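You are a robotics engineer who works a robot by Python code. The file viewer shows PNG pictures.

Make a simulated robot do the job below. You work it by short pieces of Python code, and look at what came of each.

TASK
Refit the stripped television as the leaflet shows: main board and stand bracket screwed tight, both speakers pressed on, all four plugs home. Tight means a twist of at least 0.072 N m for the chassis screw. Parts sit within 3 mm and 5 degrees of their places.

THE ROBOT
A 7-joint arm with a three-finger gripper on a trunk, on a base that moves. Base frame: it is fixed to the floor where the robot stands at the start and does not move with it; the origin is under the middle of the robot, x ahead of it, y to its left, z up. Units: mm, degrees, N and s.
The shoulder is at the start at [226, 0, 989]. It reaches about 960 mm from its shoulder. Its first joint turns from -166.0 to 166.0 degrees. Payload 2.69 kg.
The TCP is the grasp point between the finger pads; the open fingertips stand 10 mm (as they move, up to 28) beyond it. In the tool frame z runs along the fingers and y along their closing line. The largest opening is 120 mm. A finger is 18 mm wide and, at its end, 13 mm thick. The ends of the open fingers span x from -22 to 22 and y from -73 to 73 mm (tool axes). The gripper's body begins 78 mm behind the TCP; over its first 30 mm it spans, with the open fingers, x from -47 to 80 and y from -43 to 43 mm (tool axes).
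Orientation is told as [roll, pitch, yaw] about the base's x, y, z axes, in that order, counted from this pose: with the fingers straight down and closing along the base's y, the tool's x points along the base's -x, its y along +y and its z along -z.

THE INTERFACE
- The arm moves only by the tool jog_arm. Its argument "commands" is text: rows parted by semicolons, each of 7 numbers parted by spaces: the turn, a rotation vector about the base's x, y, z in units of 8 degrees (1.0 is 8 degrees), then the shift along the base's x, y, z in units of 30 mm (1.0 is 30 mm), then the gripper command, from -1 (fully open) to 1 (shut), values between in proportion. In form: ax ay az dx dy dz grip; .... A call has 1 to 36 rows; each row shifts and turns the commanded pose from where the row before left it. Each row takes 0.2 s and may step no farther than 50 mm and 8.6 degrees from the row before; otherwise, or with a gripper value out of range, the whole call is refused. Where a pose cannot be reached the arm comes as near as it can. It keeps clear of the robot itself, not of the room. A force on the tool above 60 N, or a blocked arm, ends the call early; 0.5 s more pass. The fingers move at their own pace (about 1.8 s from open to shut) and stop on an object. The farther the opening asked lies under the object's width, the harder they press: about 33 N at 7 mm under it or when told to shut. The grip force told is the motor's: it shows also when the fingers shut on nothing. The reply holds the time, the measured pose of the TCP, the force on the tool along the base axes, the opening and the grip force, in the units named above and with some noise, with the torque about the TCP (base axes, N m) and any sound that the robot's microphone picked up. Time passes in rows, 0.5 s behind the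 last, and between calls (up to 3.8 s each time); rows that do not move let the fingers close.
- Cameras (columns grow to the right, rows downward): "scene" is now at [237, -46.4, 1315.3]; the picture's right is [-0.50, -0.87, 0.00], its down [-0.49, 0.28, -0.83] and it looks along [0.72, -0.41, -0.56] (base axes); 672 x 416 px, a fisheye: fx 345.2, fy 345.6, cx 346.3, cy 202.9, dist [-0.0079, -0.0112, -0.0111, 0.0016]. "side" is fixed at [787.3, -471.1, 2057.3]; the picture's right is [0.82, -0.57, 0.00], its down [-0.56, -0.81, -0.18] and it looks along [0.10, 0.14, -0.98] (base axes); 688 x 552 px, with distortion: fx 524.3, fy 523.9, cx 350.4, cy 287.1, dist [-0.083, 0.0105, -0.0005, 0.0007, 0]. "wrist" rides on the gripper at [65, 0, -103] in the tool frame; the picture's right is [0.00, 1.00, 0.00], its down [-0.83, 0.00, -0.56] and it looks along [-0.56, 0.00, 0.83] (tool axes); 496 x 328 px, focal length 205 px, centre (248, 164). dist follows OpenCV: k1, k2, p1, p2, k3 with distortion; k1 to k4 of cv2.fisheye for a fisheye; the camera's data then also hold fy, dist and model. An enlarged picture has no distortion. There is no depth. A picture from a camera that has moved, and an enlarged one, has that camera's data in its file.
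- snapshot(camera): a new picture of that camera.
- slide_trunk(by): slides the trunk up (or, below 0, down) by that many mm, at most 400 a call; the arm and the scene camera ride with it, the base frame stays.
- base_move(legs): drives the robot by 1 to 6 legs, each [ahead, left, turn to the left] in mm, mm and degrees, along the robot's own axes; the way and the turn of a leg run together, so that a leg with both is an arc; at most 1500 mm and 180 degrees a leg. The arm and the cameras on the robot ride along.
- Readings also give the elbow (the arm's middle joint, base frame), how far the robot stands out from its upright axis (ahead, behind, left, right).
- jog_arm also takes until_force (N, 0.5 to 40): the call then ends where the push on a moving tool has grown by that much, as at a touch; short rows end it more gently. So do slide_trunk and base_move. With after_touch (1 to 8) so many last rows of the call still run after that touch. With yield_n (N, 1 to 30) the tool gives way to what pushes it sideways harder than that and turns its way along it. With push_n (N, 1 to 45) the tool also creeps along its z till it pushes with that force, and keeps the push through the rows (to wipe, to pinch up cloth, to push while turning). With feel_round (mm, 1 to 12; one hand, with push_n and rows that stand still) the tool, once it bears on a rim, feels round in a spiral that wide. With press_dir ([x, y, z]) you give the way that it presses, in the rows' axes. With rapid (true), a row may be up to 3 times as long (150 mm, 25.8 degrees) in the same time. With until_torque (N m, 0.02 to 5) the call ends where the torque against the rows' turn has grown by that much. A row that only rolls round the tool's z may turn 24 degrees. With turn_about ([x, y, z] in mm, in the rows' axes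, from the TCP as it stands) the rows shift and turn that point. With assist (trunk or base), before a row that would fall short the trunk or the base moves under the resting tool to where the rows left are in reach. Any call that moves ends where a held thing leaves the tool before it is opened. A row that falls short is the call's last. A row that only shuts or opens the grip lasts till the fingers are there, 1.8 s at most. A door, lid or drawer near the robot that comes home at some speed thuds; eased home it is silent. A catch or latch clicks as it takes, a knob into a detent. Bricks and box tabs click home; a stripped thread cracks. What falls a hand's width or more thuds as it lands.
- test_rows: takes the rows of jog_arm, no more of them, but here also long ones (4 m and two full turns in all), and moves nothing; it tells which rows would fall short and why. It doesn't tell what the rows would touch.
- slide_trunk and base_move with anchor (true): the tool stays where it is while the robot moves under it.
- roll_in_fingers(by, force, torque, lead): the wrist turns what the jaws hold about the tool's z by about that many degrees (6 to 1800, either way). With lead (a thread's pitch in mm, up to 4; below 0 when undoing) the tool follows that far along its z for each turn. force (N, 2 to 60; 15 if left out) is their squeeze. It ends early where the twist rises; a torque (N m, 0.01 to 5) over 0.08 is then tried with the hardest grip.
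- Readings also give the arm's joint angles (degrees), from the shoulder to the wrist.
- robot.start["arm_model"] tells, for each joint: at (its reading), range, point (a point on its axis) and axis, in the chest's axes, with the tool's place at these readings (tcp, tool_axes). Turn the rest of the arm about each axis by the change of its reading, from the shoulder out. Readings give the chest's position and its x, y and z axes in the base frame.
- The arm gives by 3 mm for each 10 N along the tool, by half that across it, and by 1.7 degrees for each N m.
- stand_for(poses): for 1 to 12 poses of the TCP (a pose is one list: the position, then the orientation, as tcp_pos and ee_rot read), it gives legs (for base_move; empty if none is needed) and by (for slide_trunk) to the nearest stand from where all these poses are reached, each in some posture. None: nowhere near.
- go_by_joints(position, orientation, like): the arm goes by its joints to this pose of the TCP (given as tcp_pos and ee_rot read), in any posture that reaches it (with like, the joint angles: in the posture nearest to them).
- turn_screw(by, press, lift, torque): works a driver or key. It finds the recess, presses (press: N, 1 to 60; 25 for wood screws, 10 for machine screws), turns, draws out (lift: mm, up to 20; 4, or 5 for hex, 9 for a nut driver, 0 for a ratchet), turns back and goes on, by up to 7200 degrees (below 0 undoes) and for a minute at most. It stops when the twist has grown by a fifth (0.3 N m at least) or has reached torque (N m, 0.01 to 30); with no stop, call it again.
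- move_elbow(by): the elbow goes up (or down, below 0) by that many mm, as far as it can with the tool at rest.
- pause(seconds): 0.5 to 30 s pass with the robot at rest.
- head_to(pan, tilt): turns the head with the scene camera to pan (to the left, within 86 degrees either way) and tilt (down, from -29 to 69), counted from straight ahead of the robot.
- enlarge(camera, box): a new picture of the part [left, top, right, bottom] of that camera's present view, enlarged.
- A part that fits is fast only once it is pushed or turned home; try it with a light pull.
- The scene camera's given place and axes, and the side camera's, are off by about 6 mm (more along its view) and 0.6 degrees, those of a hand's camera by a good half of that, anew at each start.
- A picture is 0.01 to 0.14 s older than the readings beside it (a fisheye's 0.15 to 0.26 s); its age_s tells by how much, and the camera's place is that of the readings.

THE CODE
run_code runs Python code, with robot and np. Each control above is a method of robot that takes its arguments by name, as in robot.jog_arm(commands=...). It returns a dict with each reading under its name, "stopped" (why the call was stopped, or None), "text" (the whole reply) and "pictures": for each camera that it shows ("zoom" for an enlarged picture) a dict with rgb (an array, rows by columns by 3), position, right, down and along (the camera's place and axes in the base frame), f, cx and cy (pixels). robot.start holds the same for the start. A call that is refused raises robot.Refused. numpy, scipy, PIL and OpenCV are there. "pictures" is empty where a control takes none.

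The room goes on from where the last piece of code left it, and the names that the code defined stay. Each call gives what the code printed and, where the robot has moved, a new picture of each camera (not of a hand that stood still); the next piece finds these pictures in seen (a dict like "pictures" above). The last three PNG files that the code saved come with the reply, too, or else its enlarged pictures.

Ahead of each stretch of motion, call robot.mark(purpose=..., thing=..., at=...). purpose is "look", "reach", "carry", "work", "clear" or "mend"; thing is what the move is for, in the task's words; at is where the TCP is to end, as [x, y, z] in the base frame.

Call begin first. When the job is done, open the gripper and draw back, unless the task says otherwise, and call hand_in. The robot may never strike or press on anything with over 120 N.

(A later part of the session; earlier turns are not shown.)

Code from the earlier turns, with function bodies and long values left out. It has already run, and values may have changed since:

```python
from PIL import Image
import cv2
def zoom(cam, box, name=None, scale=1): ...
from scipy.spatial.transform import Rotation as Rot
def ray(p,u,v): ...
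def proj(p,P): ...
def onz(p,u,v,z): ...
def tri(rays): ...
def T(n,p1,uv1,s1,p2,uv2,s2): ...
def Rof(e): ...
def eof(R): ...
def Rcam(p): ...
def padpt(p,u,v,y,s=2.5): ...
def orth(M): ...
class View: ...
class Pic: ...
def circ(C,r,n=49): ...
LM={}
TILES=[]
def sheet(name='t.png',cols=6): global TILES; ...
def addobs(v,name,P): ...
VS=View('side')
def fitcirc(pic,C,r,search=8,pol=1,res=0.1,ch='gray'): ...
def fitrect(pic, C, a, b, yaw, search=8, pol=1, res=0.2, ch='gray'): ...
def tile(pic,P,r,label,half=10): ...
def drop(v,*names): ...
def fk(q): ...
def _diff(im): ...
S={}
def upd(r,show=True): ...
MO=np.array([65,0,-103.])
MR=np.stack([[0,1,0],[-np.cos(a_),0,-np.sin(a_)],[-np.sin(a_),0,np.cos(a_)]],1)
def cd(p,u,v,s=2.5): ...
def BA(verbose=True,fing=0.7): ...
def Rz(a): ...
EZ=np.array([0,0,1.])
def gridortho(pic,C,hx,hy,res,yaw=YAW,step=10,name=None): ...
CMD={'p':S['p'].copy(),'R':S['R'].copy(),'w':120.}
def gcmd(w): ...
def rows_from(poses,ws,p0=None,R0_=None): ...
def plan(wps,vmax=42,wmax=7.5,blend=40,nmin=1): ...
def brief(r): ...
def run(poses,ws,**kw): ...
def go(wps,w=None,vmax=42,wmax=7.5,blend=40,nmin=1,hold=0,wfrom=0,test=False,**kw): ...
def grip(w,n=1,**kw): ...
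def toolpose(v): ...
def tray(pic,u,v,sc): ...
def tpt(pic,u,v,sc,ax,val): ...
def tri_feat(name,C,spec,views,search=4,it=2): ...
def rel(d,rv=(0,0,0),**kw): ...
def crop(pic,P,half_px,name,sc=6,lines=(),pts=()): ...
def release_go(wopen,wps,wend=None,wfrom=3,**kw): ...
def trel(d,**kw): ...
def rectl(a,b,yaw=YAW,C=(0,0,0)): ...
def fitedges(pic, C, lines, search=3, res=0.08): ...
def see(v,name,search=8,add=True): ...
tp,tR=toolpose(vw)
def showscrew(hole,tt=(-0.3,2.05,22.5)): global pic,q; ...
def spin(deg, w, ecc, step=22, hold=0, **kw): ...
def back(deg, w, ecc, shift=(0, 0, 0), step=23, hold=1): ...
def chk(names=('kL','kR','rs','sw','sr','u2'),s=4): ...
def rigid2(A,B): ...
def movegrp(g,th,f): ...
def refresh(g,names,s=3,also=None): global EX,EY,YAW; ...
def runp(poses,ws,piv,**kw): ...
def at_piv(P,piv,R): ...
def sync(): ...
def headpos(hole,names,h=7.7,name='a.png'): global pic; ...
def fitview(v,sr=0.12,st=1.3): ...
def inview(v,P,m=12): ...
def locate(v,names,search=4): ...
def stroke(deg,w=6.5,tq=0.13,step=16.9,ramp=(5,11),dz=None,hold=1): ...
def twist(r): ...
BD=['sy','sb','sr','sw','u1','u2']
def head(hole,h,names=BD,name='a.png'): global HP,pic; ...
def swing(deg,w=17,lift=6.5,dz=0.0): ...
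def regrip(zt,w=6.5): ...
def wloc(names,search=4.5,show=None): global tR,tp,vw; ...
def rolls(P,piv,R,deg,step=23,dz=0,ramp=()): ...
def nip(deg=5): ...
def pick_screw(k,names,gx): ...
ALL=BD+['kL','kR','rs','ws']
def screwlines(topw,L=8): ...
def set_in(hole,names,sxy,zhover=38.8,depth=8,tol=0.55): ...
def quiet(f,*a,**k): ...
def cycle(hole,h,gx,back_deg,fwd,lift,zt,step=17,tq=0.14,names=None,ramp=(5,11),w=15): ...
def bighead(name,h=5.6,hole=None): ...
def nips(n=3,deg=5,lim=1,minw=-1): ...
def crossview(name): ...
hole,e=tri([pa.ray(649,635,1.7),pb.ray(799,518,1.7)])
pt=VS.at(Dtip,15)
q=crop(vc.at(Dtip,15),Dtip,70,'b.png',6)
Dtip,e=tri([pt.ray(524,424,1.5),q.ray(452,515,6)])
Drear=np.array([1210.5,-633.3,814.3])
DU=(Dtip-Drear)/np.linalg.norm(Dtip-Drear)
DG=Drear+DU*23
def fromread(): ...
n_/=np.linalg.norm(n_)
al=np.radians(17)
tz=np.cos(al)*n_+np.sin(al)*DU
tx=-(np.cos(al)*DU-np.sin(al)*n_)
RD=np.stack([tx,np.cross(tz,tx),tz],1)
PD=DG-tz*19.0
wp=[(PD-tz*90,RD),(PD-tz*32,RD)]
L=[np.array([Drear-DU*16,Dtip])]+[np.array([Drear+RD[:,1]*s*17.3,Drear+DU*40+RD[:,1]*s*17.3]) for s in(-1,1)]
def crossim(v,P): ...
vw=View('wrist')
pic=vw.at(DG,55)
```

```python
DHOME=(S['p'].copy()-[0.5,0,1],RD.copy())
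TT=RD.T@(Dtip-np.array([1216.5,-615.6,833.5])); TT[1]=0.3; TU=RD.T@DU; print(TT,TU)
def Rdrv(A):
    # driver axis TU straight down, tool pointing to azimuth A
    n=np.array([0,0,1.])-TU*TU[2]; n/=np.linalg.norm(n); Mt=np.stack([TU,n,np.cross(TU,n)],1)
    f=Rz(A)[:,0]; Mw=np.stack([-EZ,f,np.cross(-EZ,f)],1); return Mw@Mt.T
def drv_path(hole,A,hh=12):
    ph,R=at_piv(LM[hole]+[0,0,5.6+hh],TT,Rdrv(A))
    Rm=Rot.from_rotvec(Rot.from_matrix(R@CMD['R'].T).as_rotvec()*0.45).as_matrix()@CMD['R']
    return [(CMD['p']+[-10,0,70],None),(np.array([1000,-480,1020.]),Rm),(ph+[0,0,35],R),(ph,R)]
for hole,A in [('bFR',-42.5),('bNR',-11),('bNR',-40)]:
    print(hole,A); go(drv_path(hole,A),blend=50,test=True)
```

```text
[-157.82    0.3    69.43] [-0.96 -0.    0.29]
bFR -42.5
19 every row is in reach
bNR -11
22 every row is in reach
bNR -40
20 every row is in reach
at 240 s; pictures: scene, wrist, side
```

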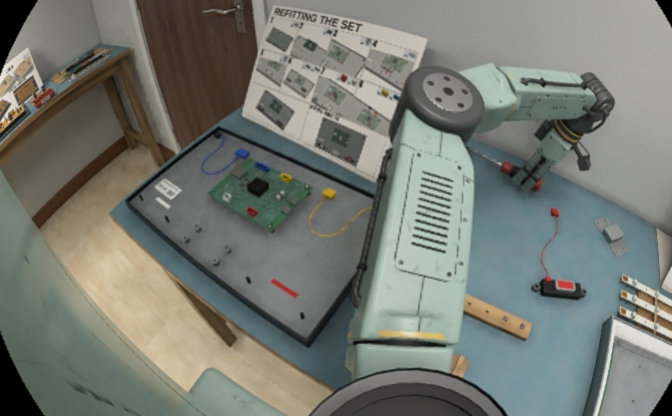

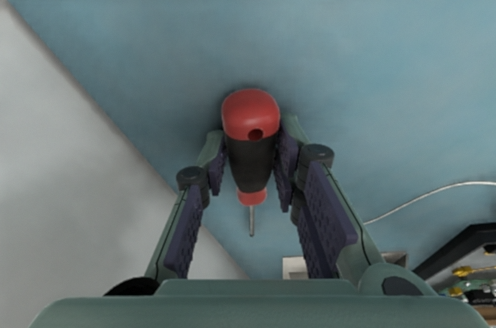

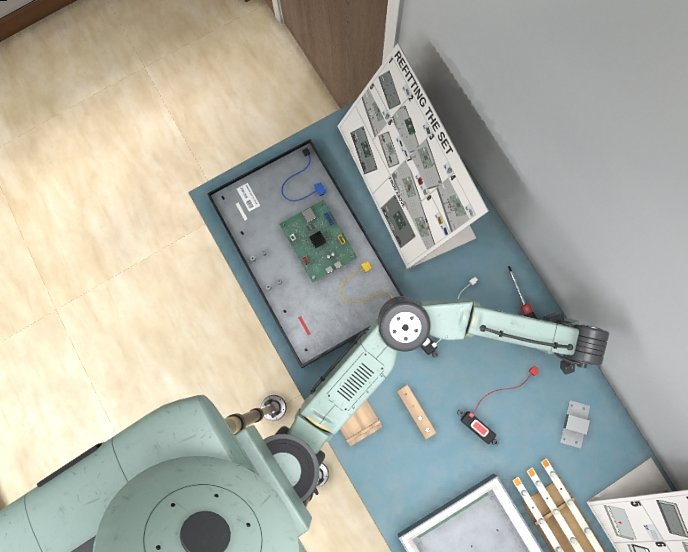

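```python
import time
print(CMD); print(S.keys())
print(drv_path('bFR',-42.5))
for k,v in LM.items(): print(k,np.round(v,1))
```

```text
{'p': array([1216.56, -615.77,  831.14]), 'R': array([[-0.28, -0.96,  0.07],
       [-0.93,  0.29,  0.23],
       [-0.24,  0.  , -0.97]]), 'w': 0}
dict_keys(['stopped', 'text', 'time', 'tcp_pos', 'ee_rot', 'wrist_force', 'ft_torque', 'gripper_width', 'grasp_force', 'joint angles', 'elbow', 'trunk travel left (down, up)', 'robot x, y, heading', 'stands out', 'chest position', 'chest axes', 'head pan, tilt', 'p', 'R', "joints allow a turn about the tool's z of", 'mean force', 'stopped in row 9', 'stopped in row 7', 'stopped in row 2', 'stopped in row 5', 'stopped in row 3', 'stopped in row 21', 'stopped in row 22', 'stopped in row 6'])
[(array([1206.56, -615.77,  901.14]), None), (array([1000., -480., 1020.]), array([[ 0.09, -0.95,  0.28],
       [-0.91, -0.2 , -0.37],
       [ 0.41, -0.22, -0.88]])), (array([ 937.56, -207.01, 1049.83]), array([[ 0.22, -0.68,  0.71],
       [-0.2 , -0.74, -0.65],
       [ 0.96,  0.  , -0.29]])), (array([ 937.56, -207.01, 1014.83]), array([[ 0.22, -0.68,  0.71],
       [-0.2 , -0.74, -0.65],
       [ 0.96,  0.  , -0.29]]))]
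bFR [ 952.3 -220.9  826. ]
bNR [ 846.7 -212.6  826. ]
kL [749.2 -87.7 824.1]
kR [ 742.8 -169.4  824.1]
h1 [ 802.2 -456.4  811.6]
h2 [ 793.  -608.1  811.6]
h3 [ 687.2 -601.5  811.6]
h4 [ 696.4 -449.9  811.6]
ws [789.8  33.6 814.4]
rs [ 764.  -295.3  814.4]
pF [963.9 -69.4 826. ]
pN [858.3 -61.  826. ]
qL [779.2 -90.  824.1]
qR [ 772.7 -171.7  824.1]
sb [ 958.1 -110.7  836.7]
sy [ 953.4 -172.5  836.7]
sw [ 858.6 -101.2  836.7]
sr [ 853.6 -167.   836.7]
s0 [ 872.8 -563.9  815.9]
s1 [ 871.  -595.8  815.9]
s2 [ 869.  -627.8  815.9]
s3 [ 867.  -659.7  815.9]
c1 [ 920.4 -183.3  836.6]
c2 [ 908.4 -182.5  836.6]
u1 [ 911.8 -219.4  833.2]
u2 [ 887.8 -217.6  833.2]
at 240 s; pictures: none, as the robot has not moved
```

```python
View('scene').full().save('a.png',2)
VS.box([300,60,688,400]).save('b.png',2)
View('wrist').full().save('c.png',2)
print(BD,ALL,MO,MR)
```

```text
['sy', 'sb', 'sr', 'sw', 'u1', 'u2'] ['sy', 'sb', 'sr', 'sw', 'u1', 'u2', 'kL', 'kR', 'rs', 'ws'] [  65.    0. -103.] [[ 0.   -0.83 -0.56]
 [ 1.    0.    0.  ]
 [ 0.   -0.56  0.83]]
at 240 s; pictures: a.png, b.png, c.png
```

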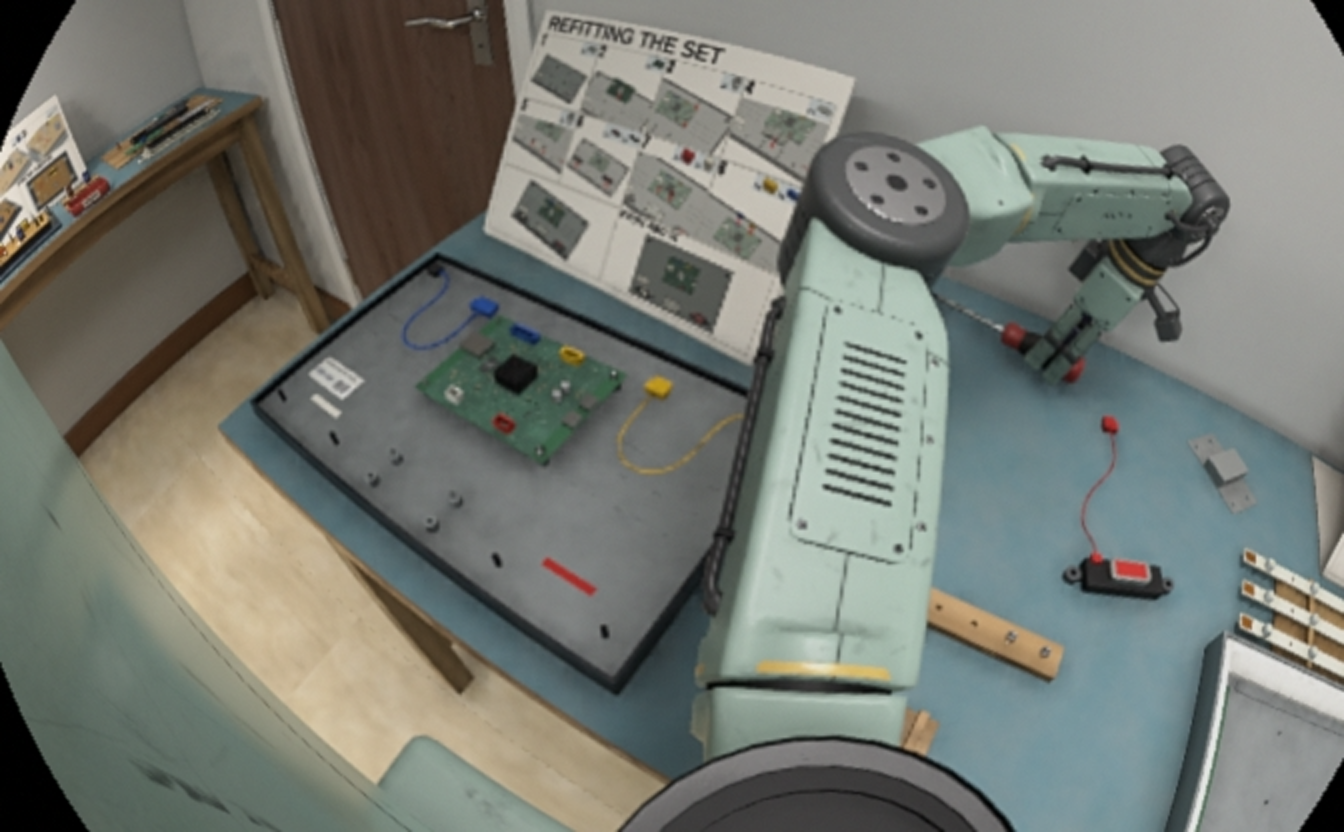

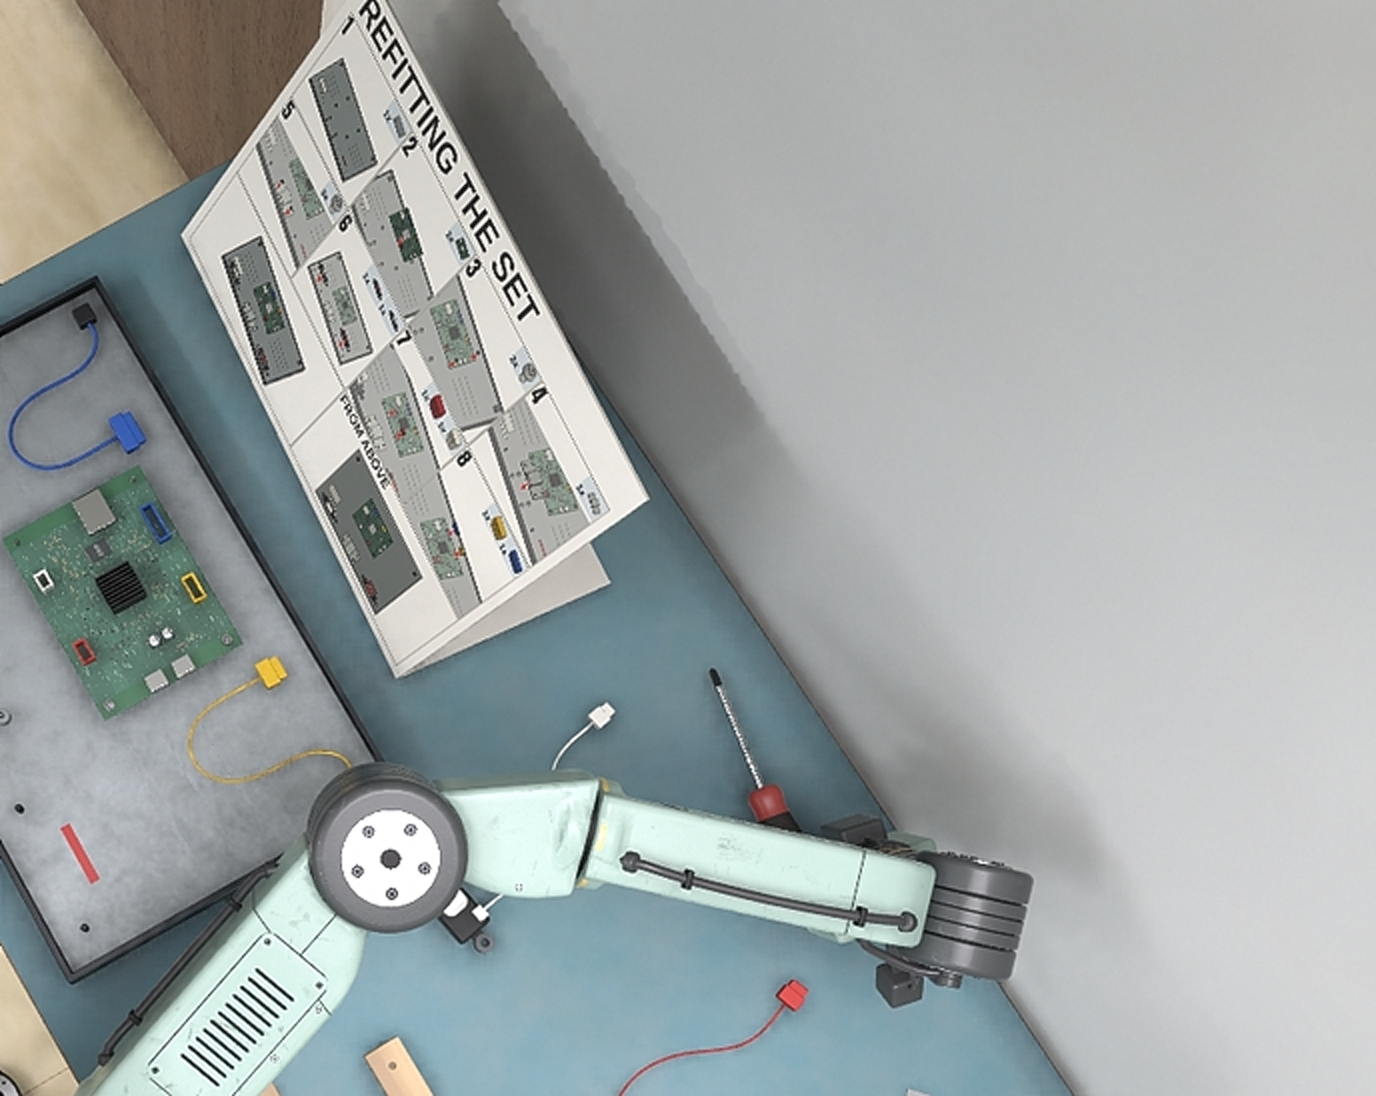

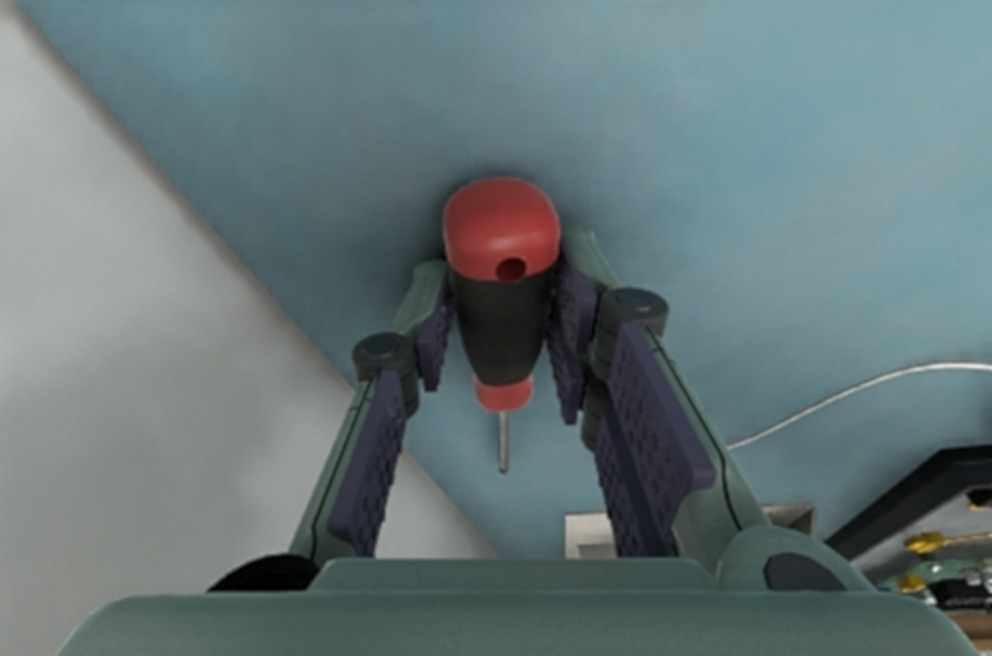

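```python
pic=VS.box([300,60,688,400])
print('leaflet bottom R',pic.onz(396,678,797,2),'bottom L',pic.onz(183,236,797,2),'rear',pic.onz(610,582,797,2))
for z in (1000,1050,1100): print(z,pic.onz(648,498,z,2))
for p,R in plan(drv_path('bFR',-42.5),42,7.5,50): print(p.round(0),(p+R@TT).round(0),(p-R[:,2]*235).round(0))
```

```text
leaflet bottom R [1051.42 -316.77  797.  ] bottom L [1122.46   97.1   797.  ] rear [1241.18 -348.92  797.  ]
1000 [1225.33 -334.69 1000.  ]
1050 [1204.63 -341.   1050.  ]
1100 [1183.94 -347.31 1100.  ]
[1214. -616.  846.] [1264. -453.  816.] [1198. -669. 1074.]
[1209. -615.  876.] [1259. -453.  846.] [1193. -668. 1104.]
[1190. -605.  907.] [1235. -442.  871.] [1172. -648. 1137.]
[1161. -586.  927.] [1198. -426.  875.] [1139. -606. 1160.]
[1129. -565.  946.] [1158. -409.  877.] [1101. -562. 1179.]
[1098. -544.  964.] [1119. -395.  880.] [1062. -519. 1194.]
[1066. -524.  982.] [1081. -383.  883.] [1021. -477. 1208.]
[1035. -503. 1000.] [1044. -372.  888.] [ 980. -436. 1218.]
[1008. -476. 1015.] [1013. -358.  890.] [ 942. -389. 1223.]
[ 993. -446. 1023.] [ 995. -342.  886.] [ 915. -342. 1219.]
[ 984. -411. 1028.] [ 984. -323.  879.] [ 893. -291. 1208.]
[ 976. -375. 1031.] [ 976. -304.  874.] [ 871. -243. 1195.]
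[ 968. -339. 1035.] [ 968. -286.  872.] [ 850. -197. 1181.]
[ 960. -303. 1039.] [ 962. -268.  871.] [ 828. -155. 1165.]
[ 951. -268. 1043.] [ 958. -251.  872.] [ 807. -115. 1148.]
[ 944. -235. 1046.] [ 955. -236.  874.] [ 787.  -82. 1130.]
[ 940. -216. 1043.] [ 954. -230.  872.] [ 774.  -64. 1112.]
[ 938. -207. 1026.] [ 952. -221.  855.] [ 772.  -55. 1094.]
[ 938. -207. 1015.] [ 952. -221.  844.] [ 772.  -55. 1084.]
at 240 s; pictures: 1186_zoom.png
```

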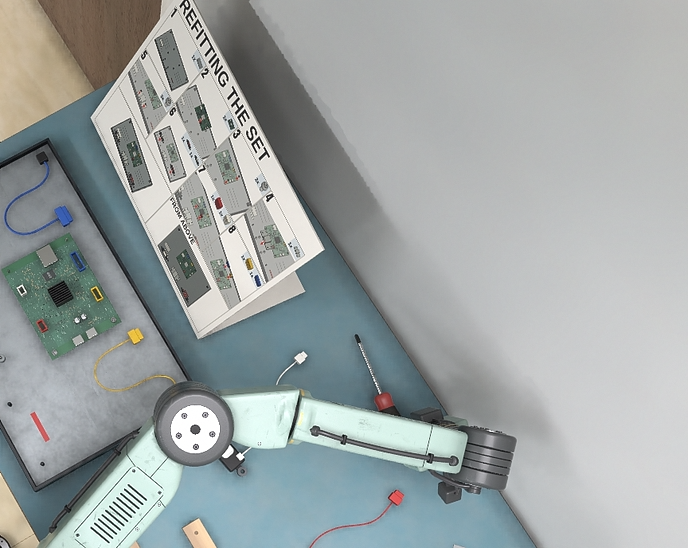

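```python
wp=drv_path('bFR',-42.5)
robot.mark(purpose='carry',thing='screwdriver to the far main board screw',at=[float(x) for x in wp[-1][0]])
r=go(wp,blend=50,hold=1)
vw=View('wrist'); vs=View('scene')
top=LM['bFR']+[0,0,5.6]
vw.at(top+[0,0,5],45).save('a.png',2,pts=[top])
vs.at(top+[0,0,10],45).save('b.png',2,pts=[top])
VS.at(top+[0,0,10],45).save('c.png',1.5,pts=[top])
```

```text
t=243.9 p=[ 936.1 -207.2 1016. ] e=[ -0.3  72.8 137.2] F=[-0.2 -0.7 -0.8] M=[ 0.03  0.02 -0.01] w=33.6 g=33.4 q=[-107.   68.   52.   99. -130.  -83. -134.] chest=[ 490.4 -531.6  984.8]
    joints allow a turn about the tool's z of: [320.0, -60.0]
    aim [ 937.56 -207.01 1014.83] err [-1.46 -0.19  1.17] [ 0.2   0.09 -0.01]
at 244 s; pictures: scene, wrist, side, a.png, b.png, c.png
```

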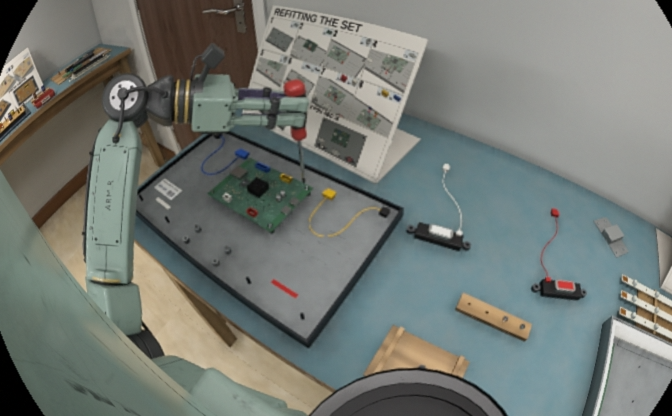

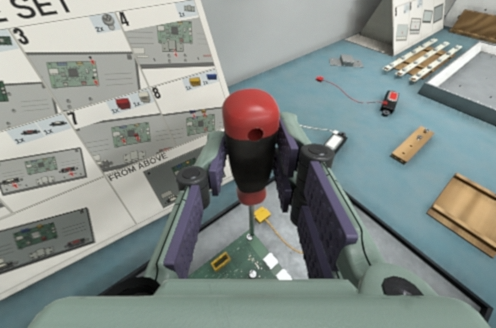

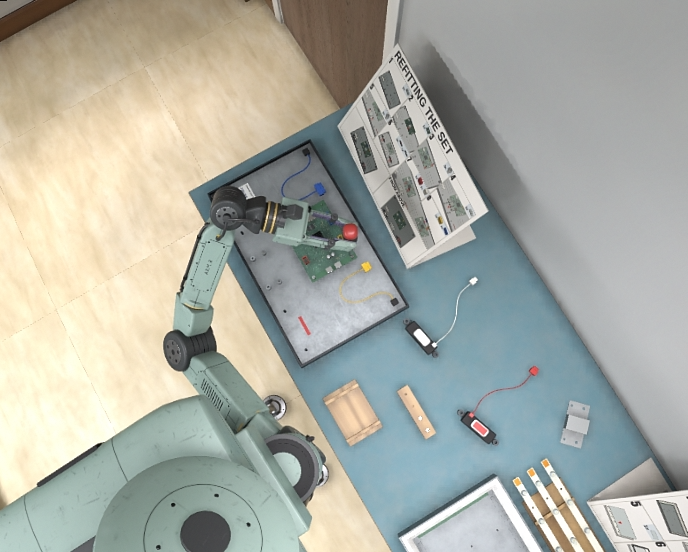

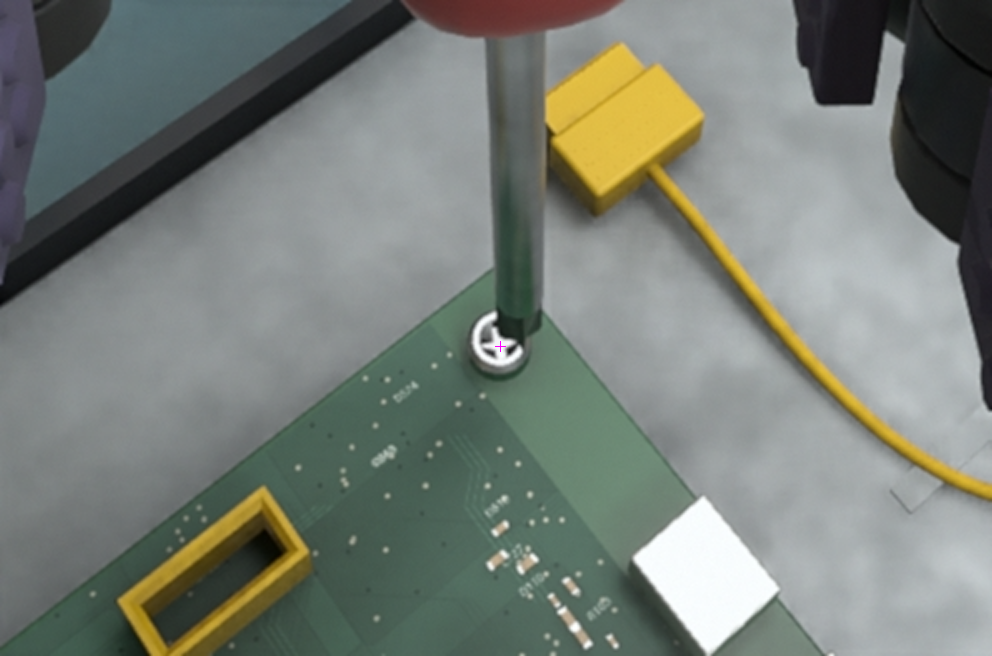

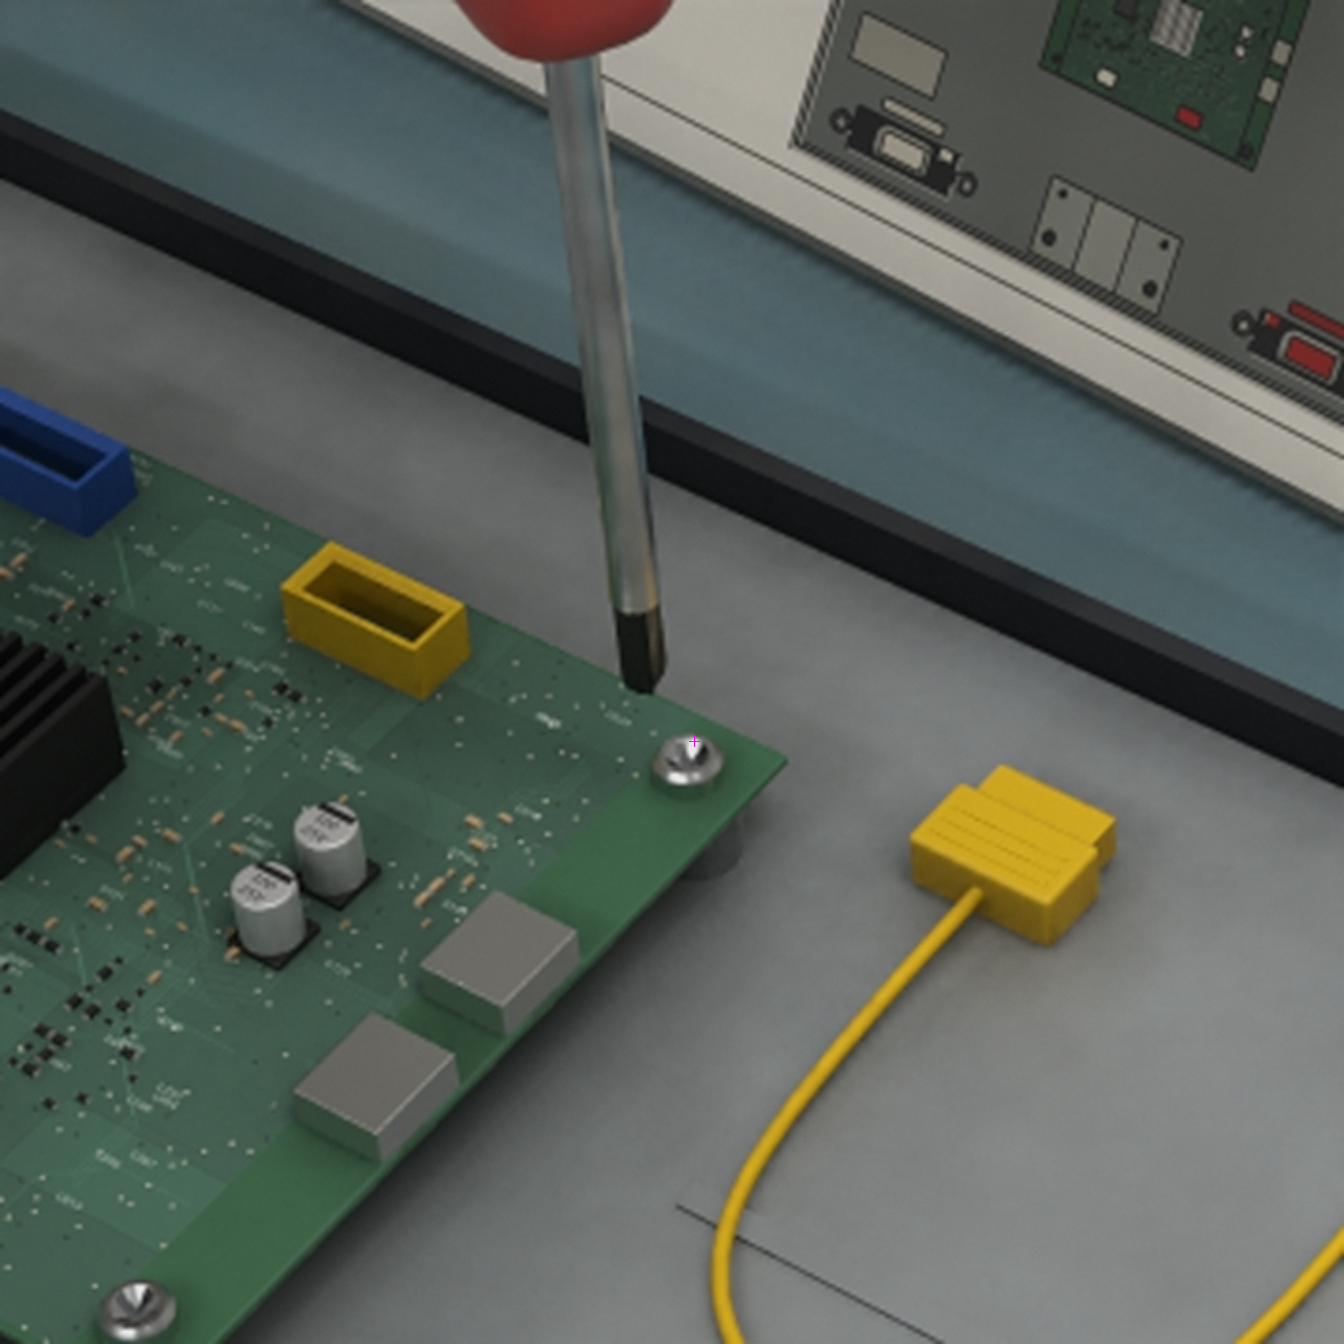

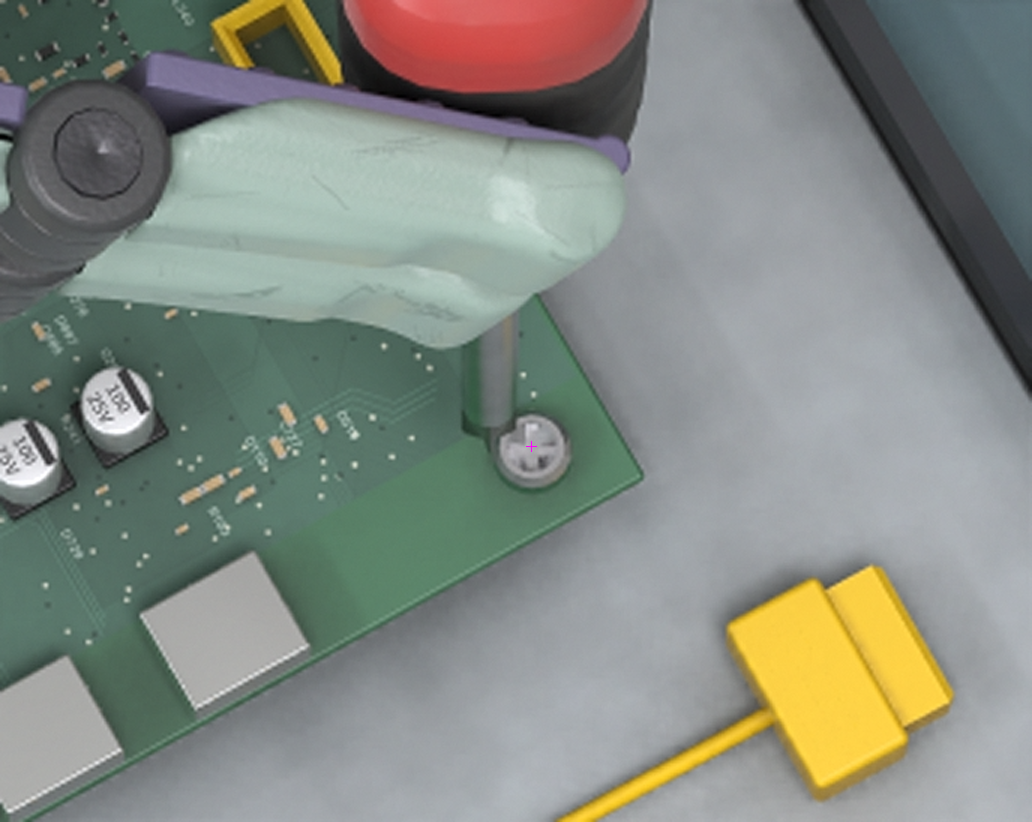

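```python
locate(vs,['sy','sb','sr','sw','kL','kR','rs'],4)
wloc(['sy','u1','u2'],4); TILES.clear()
pw=vw.at(top+[0,0,4],12); pw.save('a.png',2,pts=[top])
ps=vs.at(top+[0,0,6],14); ps.save('b.png',1.2,pts=[top])
pv=VS.at(top+[0,0,6],14); pv.save('c.png',1.2,pts=[top])
```

```text
view scene 119 d [-0.   -0.04 -0.    1.76  0.21  0.05] {'sy': 0.03, 'sb': 0.04, 'sr': 0.06, 'sw': 0.05, 'kL': 0.02, 'kR': 0.01, 'rs': 0.03} of 7
view wrist 120 d [ 0.03  0.02 -0.02 -0.43  0.4  -0.89] {'sy': 0.02, 'u1': 0.03} of 2
tool [ 936.08 -205.17 1014.29] [  0.48  72.89 138.04] cmd-tool [ 1.48 -1.84  0.54]
at 244 s; pictures: a.png, b.png, c.png
```

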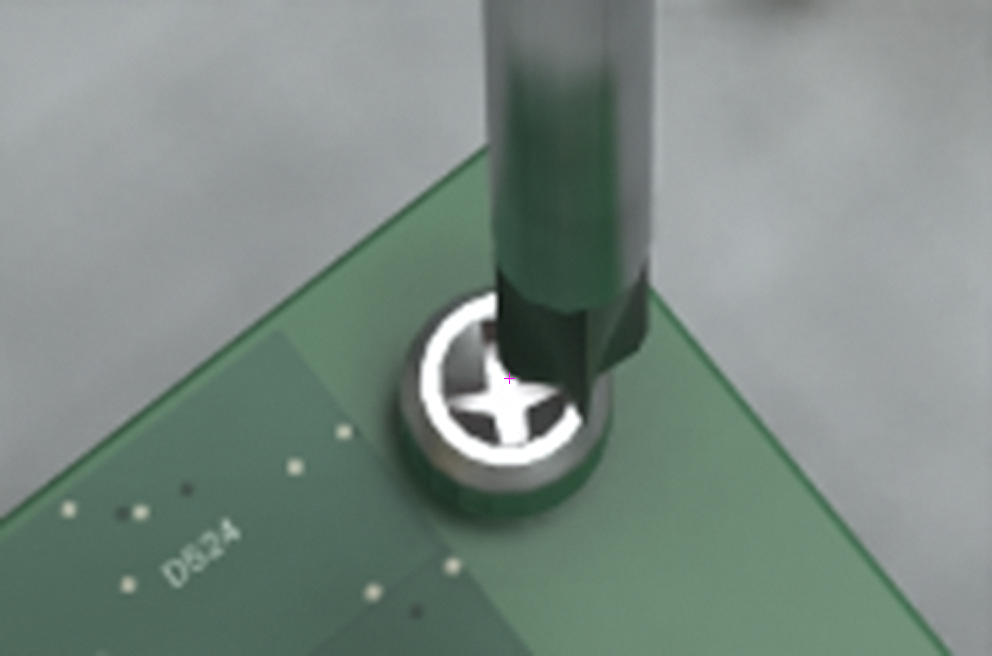

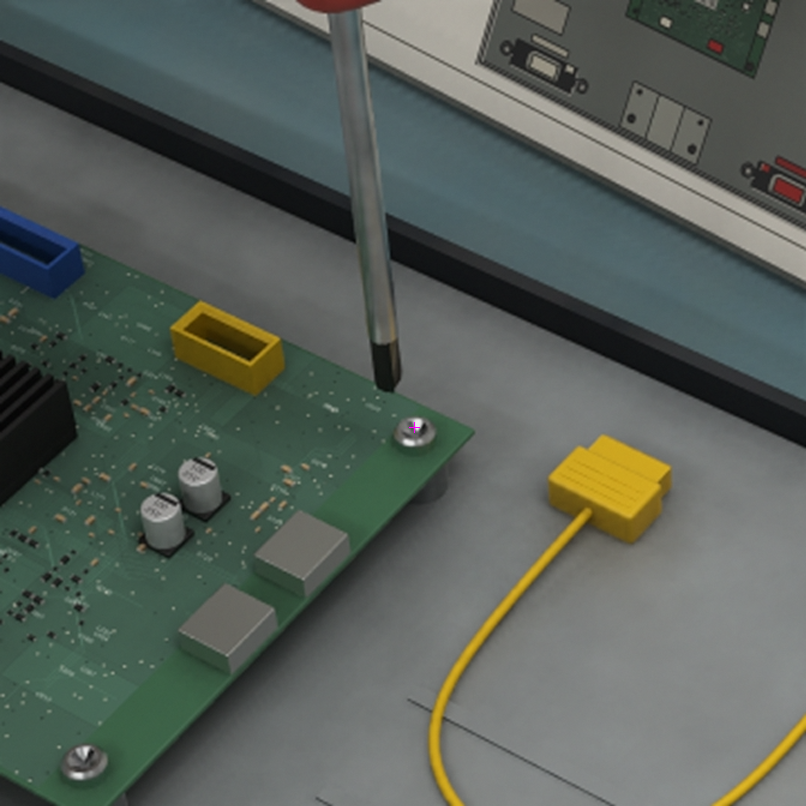

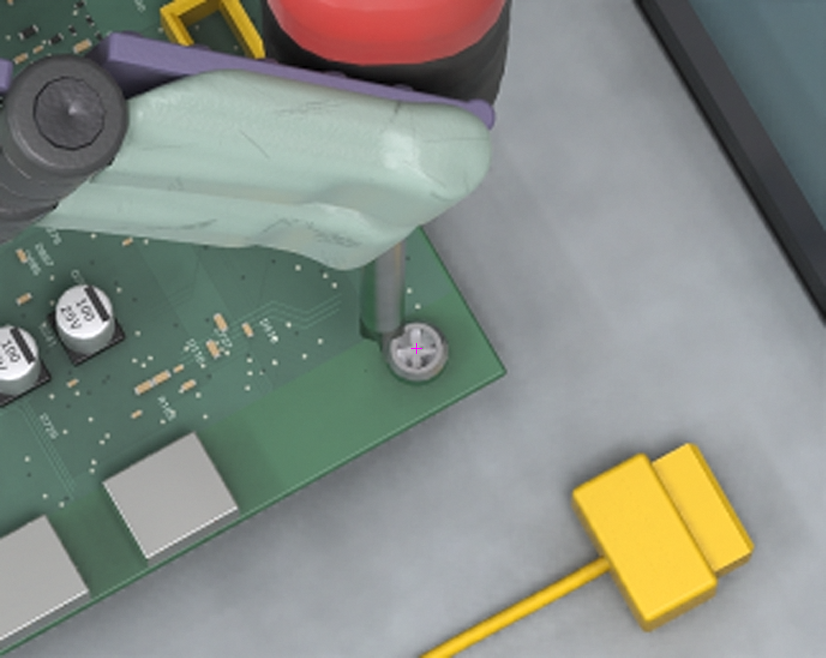

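```python
from scipy.optimize import minimize
def sil(pic,A,B,r,n=60):
    o=pic.v.pose()[0]; u=(B-A)/np.linalg.norm(B-A); s=np.cross(u,A-o); s/=np.linalg.norm(s); t=np.linspace(0,1,n)[:,None]
    return A+(B-A)*t,s
def shaftfit(pics,rng,x0,z0,z1,r=3.0):
    def AB(x,za,zb):
        A=np.array([x[0],x[1],z0]);B=np.array([x[2],x[3],z1]); f=lambda z:A+(B-A)*(z-z0)/(z1-z0); return f(za),f(zb)
    def sc(x,e=0.25):
        T=0
        for pic,(za,zb) in zip(pics,rng):
            P,s=sil(pic,*AB(x,za,zb),r)
            for g in(1,-1): T+=np.sqrt(np.linalg.norm(pic.sample(P+s*g*(r+e))-pic.sample(P+s*g*(r-e)),axis=1)).mean()
        return -T
    x=np.array(x0,float)
    for e,st in((0.8,0.7),(0.4,0.3),(0.2,0.15)):
        x=minimize(sc,x,args=(e,),method='Nelder-Mead',options=dict(initial_simplex=np.vstack([x,x+np.eye(4)*st]),xatol=0.01,fatol=1e-3)).x
    return x,lambda z:AB(x,z,z)[0]
def plane(pic,a,b,sc):
    o,d1=pic.ray(*a,sc); _,d2=pic.ray(*b,sc); n=np.cross(d1,d2); n/=np.linalg.norm(n); return n,n@o
pl=[plane(pw,(570,5),(573,255),2),plane(ps,(345,15),(384,340),1.2),plane(pv,(384,262),(382,325),1.2)]
x0=[]
for z in(850,930):
    A=np.array([p[0][:2] for p in pl]); b=np.array([p[1]-p[0][2]*z for p in pl]); s=np.linalg.lstsq(A,b,rcond=None)[0]; print(z,s,A@s-b); x0+=list(s)
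pw2=vw.at(top+[0,0,40],35)
x,ax=shaftfit([pw2,ps,pv],[(853,915),(853,925),(855,880)],x0,850,930); print(x)
def cyl_lines(pic,A,B,r=3):
    P,s=sil(pic,A,B,r,2); return [P+s*r,P-s*r]
pw2.save('a.png',2,lines=cyl_lines(pw2,ax(850),ax(930)))
q=crop(ps,ax(843),50,'b.png',9,lines=cyl_lines(ps,ax(850),ax(930)),pts=[ax(z) for z in(836,838,840,842,844,850)]+[top])
```

```text
850 [ 947.3 -219.6] [ 0.02 -0.09  0.08]
930 [ 948.74 -218.83] [ 0.09 -0.3   0.3 ]
[ 947.43 -219.71  948.39 -218.62]
at 244 s; pictures: a.png, b.png
```

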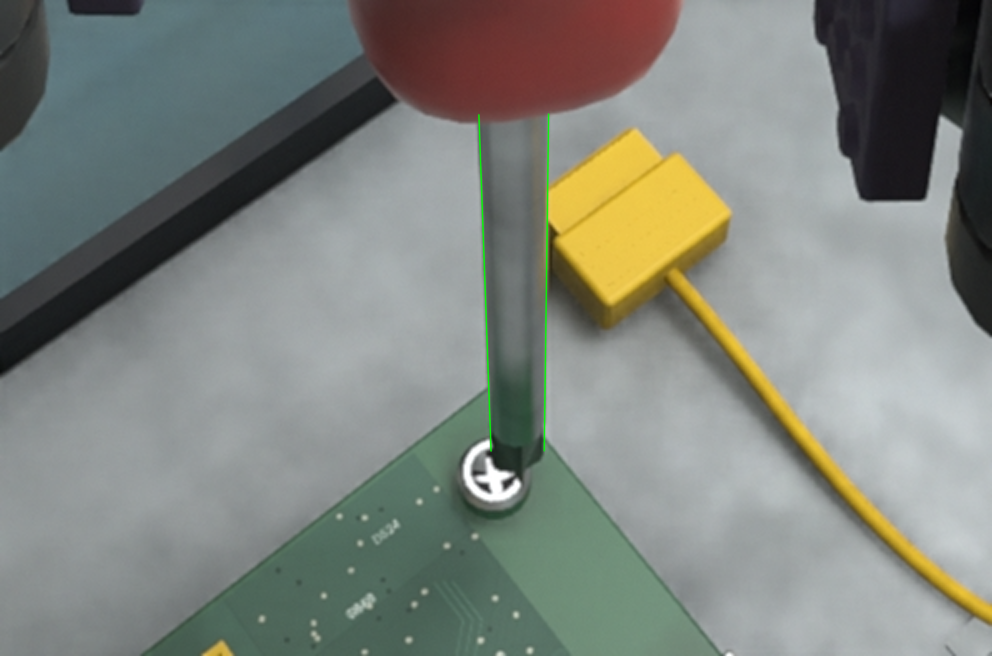

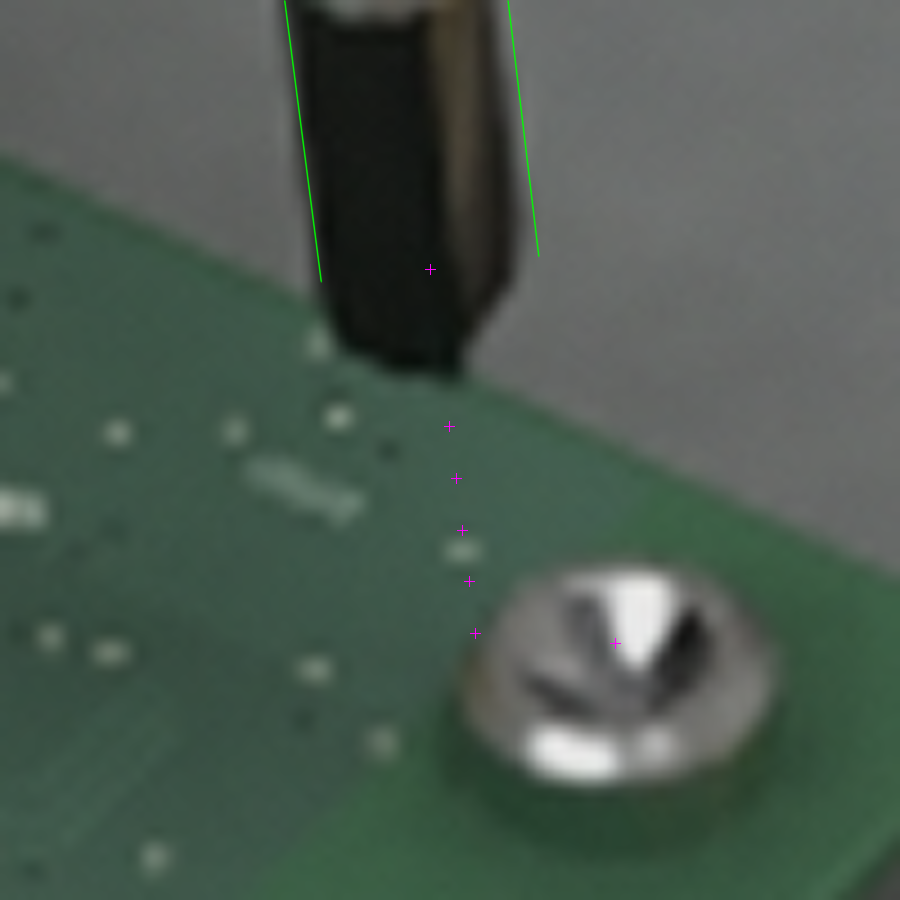

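```python
tip=ax(846.9); u=ax(850)-ax(930); u/=np.linalg.norm(u)
TTm=tR.T@(tip-tp); TUm=tR.T@u; TT0,TU0=TT.copy(),TU.copy()
TT=CMD['R'].T@(tip-CMD['p']); TU=CMD['R'].T@u; print(TTm,TUm,TT,TU)
tgt=at_piv(top+[0,0,1.5],TT,Rdrv(-42.5))
robot.mark(purpose='work',thing='far main board screw, tighten with the screwdriver',at=[float(x) for x in tgt[0]-[0,0,4]])
r=go([tgt],vmax=12,hold=1)
def drvloc(hole,wn,sn=('sy','sb','sr','sw','kL','kR','rs'),h=5.6):
    global vs,tip,ax,top,ps,pw
    top=LM[hole]+[0,0,h]
    vs=View('scene'); locate(vs,sn,4); wloc(wn,4); TILES.clear()
    t0=tp+tR@TTm; u=tR@TUm; f=lambda z:t0+u*(z-t0[2])/u[2]; z0=t0[2]
    ps=vs.at(t0+[0,0,10],14); pw=vw.at(t0+[0,0,25],35)
    x,ax=shaftfit([pw,ps],[(z0+14,z0+68),(z0+14,z0+78)],[*f(z0)[:2],*f(z0+80)[:2]],z0,z0+80)
    tip=ax(z0); print('tip by wrist pose',t0-top,'by fit',tip-top,'lean',np.degrees((x[2:]-x[:2])/80))
    crop(ps,top+[0,0,3],50,'b.png',7,lines=cyl_lines(ps,ax(z0+3),ax(z0+80)),pts=[tip,top])
    vw.at(top+[0,0,2],10).save('a.png',1.6,pts=[tip,top])
drvloc('bFR',['sy','u1','u2'])
```

```text
[-154.65    2.73   66.62] [-0.96  0.02  0.29] [-155.96    2.76   64.26] [-0.96  0.02  0.29]
t=245.1 p=[ 940.7 -210.9 1003.6] e=[ -3.2  72.9 134. ] F=[-0.2  0.1 -0.8] M=[-0.02  0.02 -0.01] w=33.6 g=33.0 q=[-107.   66.   52.  100. -129.  -82. -133.] chest=[ 490.4 -531.6  984.7]
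    joints allow a turn about the tool's z of: [320.0, -60.0]
    aim [ 940.51 -210.4  1001.06] err [ 0.19 -0.5   2.54] [-0.04  0.11 -0.12]
view scene 121 d [ 0.01 -0.04  0.    1.76  0.06  0.1 ] {'sy': 0.02, 'sb': 0.04, 'sr': 0.06, 'sw': 0.04, 'kL': 0.03, 'kR': 0.02, 'rs': 0.02} of 7
view wrist 122 d [ 0.11  0.03 -0.07 -0.71  2.18 -1.19] {'sy': 0.05, 'u1': 0.06} of 2
tool [ 940.05 -208.59 1001.62] [ -2.54  72.96 134.71] cmd-tool [ 0.46 -1.81 -0.55]
tip by wrist pose [ 0.89 -0.62  2.62] by fit [ 0.76 -0.41  2.62] lean [0.11 0.07]
at 245 s; pictures: scene, wrist, side, b.png, a.png
```

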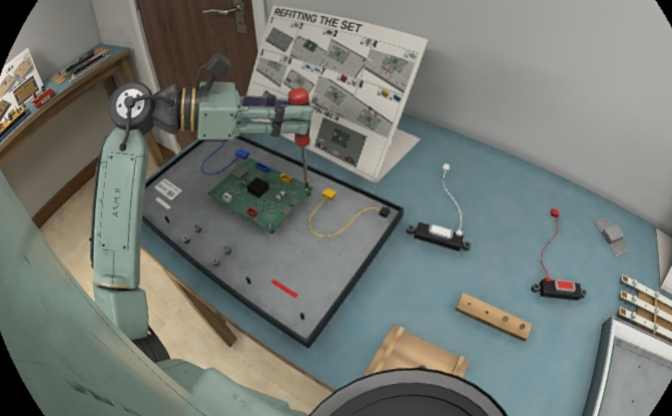

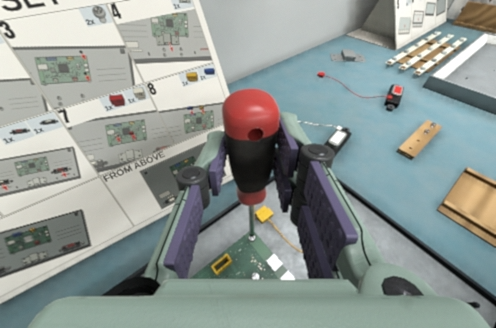

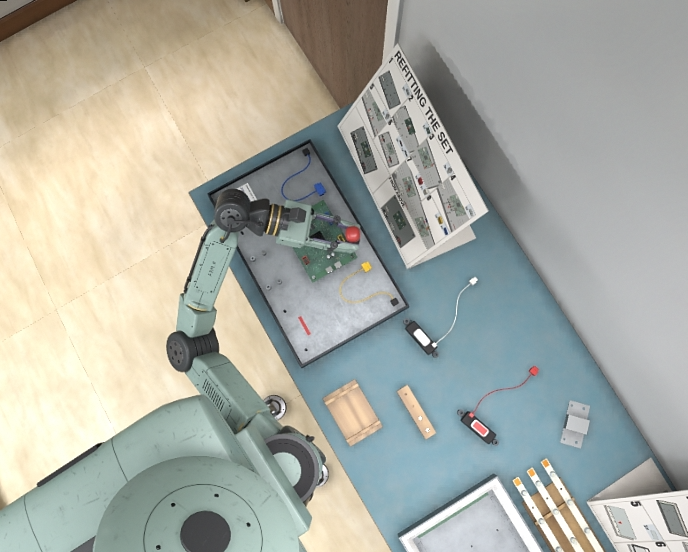

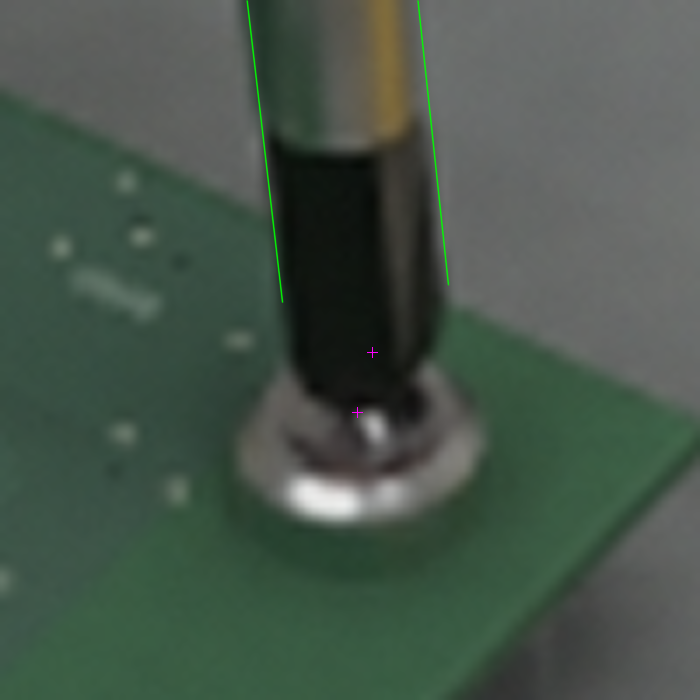

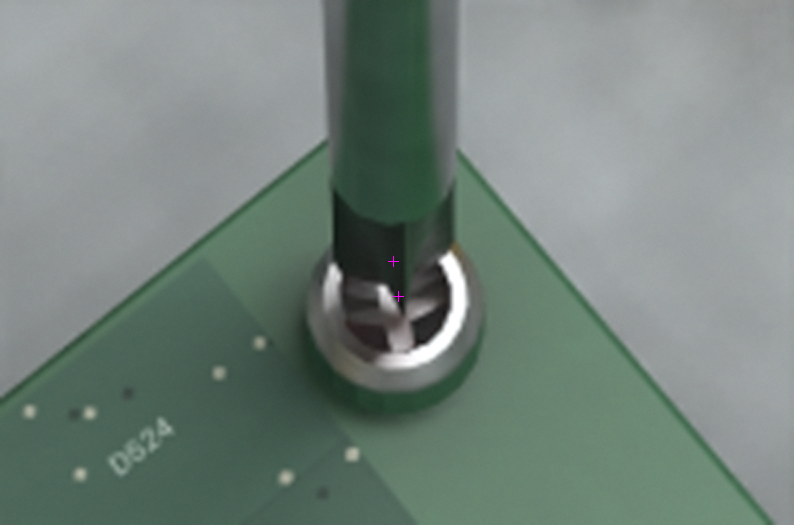

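```python
def dtw(r): 
    return float(-(np.array(r['ft_torque'])-np.cross(Rof(r['ee_rot'])@TT/1000,np.array(r['wrist_force'])))[2])
def drv_in(dxy,depth=9,f=5):
    p1=CMD['p']+[dxy[0],dxy[1],-0.5]
    poses=[(p1-EZ*0.9*i,CMD['R']) for i in range(int(depth/0.9)+1)]
    Rk=CMD['R'].copy(); r=run(poses,[0]*len(poses),until_force=f); print('twist',dtw(r)); return r
r=drv_in([-0.6,0.4])
drvloc('bFR',['sy','u1','u2'])
```

```text
t=246.8 p=[ 938.9 -210.1 1000.9] e=[ -3.4  73.2 133.9] F=[0.1 0.4 0.7] M=[-0.03 -0.04 -0.01] w=33.6 g=33.5 q=[-107.   66.   52.  100. -128.  -83. -133.] chest=[ 490.3 -531.6  984.7]
    joints allow a turn about the tool's z of: [320.0, -60.0] | stopped in row 6: the force on the tool changed by as much as was asked; the commanded pose now lies on the row's line, as far along as the tool got
    aim [ 939.91 -210.    991.56] err [-1.01 -0.1   9.34] [-0.21 -0.14 -0.03]
twist 0.015992036265038746
view scene 123 d [ 0.   -0.04  0.    1.8   0.12  0.11] {'sy': 0.02, 'sb': 0.04, 'sr': 0.06, 'sw': 0.05, 'kL': 0.02, 'kR': 0.02, 'rs': 0.02} of 7
view wrist 124 d [ 0.06  0.01  0.04 -0.05  1.49 -1.04] {'sy': 0.03, 'u1': 0.03} of 2
tool [ 939.16 -208.44  998.92] [ -2.77  72.93 134.61] cmd-tool [-0.26 -1.66  1.98]
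tip by wrist pose [ 0.1  -0.24 -0.09] by fit [ 0.37 -0.33 -0.09] lean [-0.33  0.32]
at 247 s; pictures: scene, wrist, side, b.png, a.png
```

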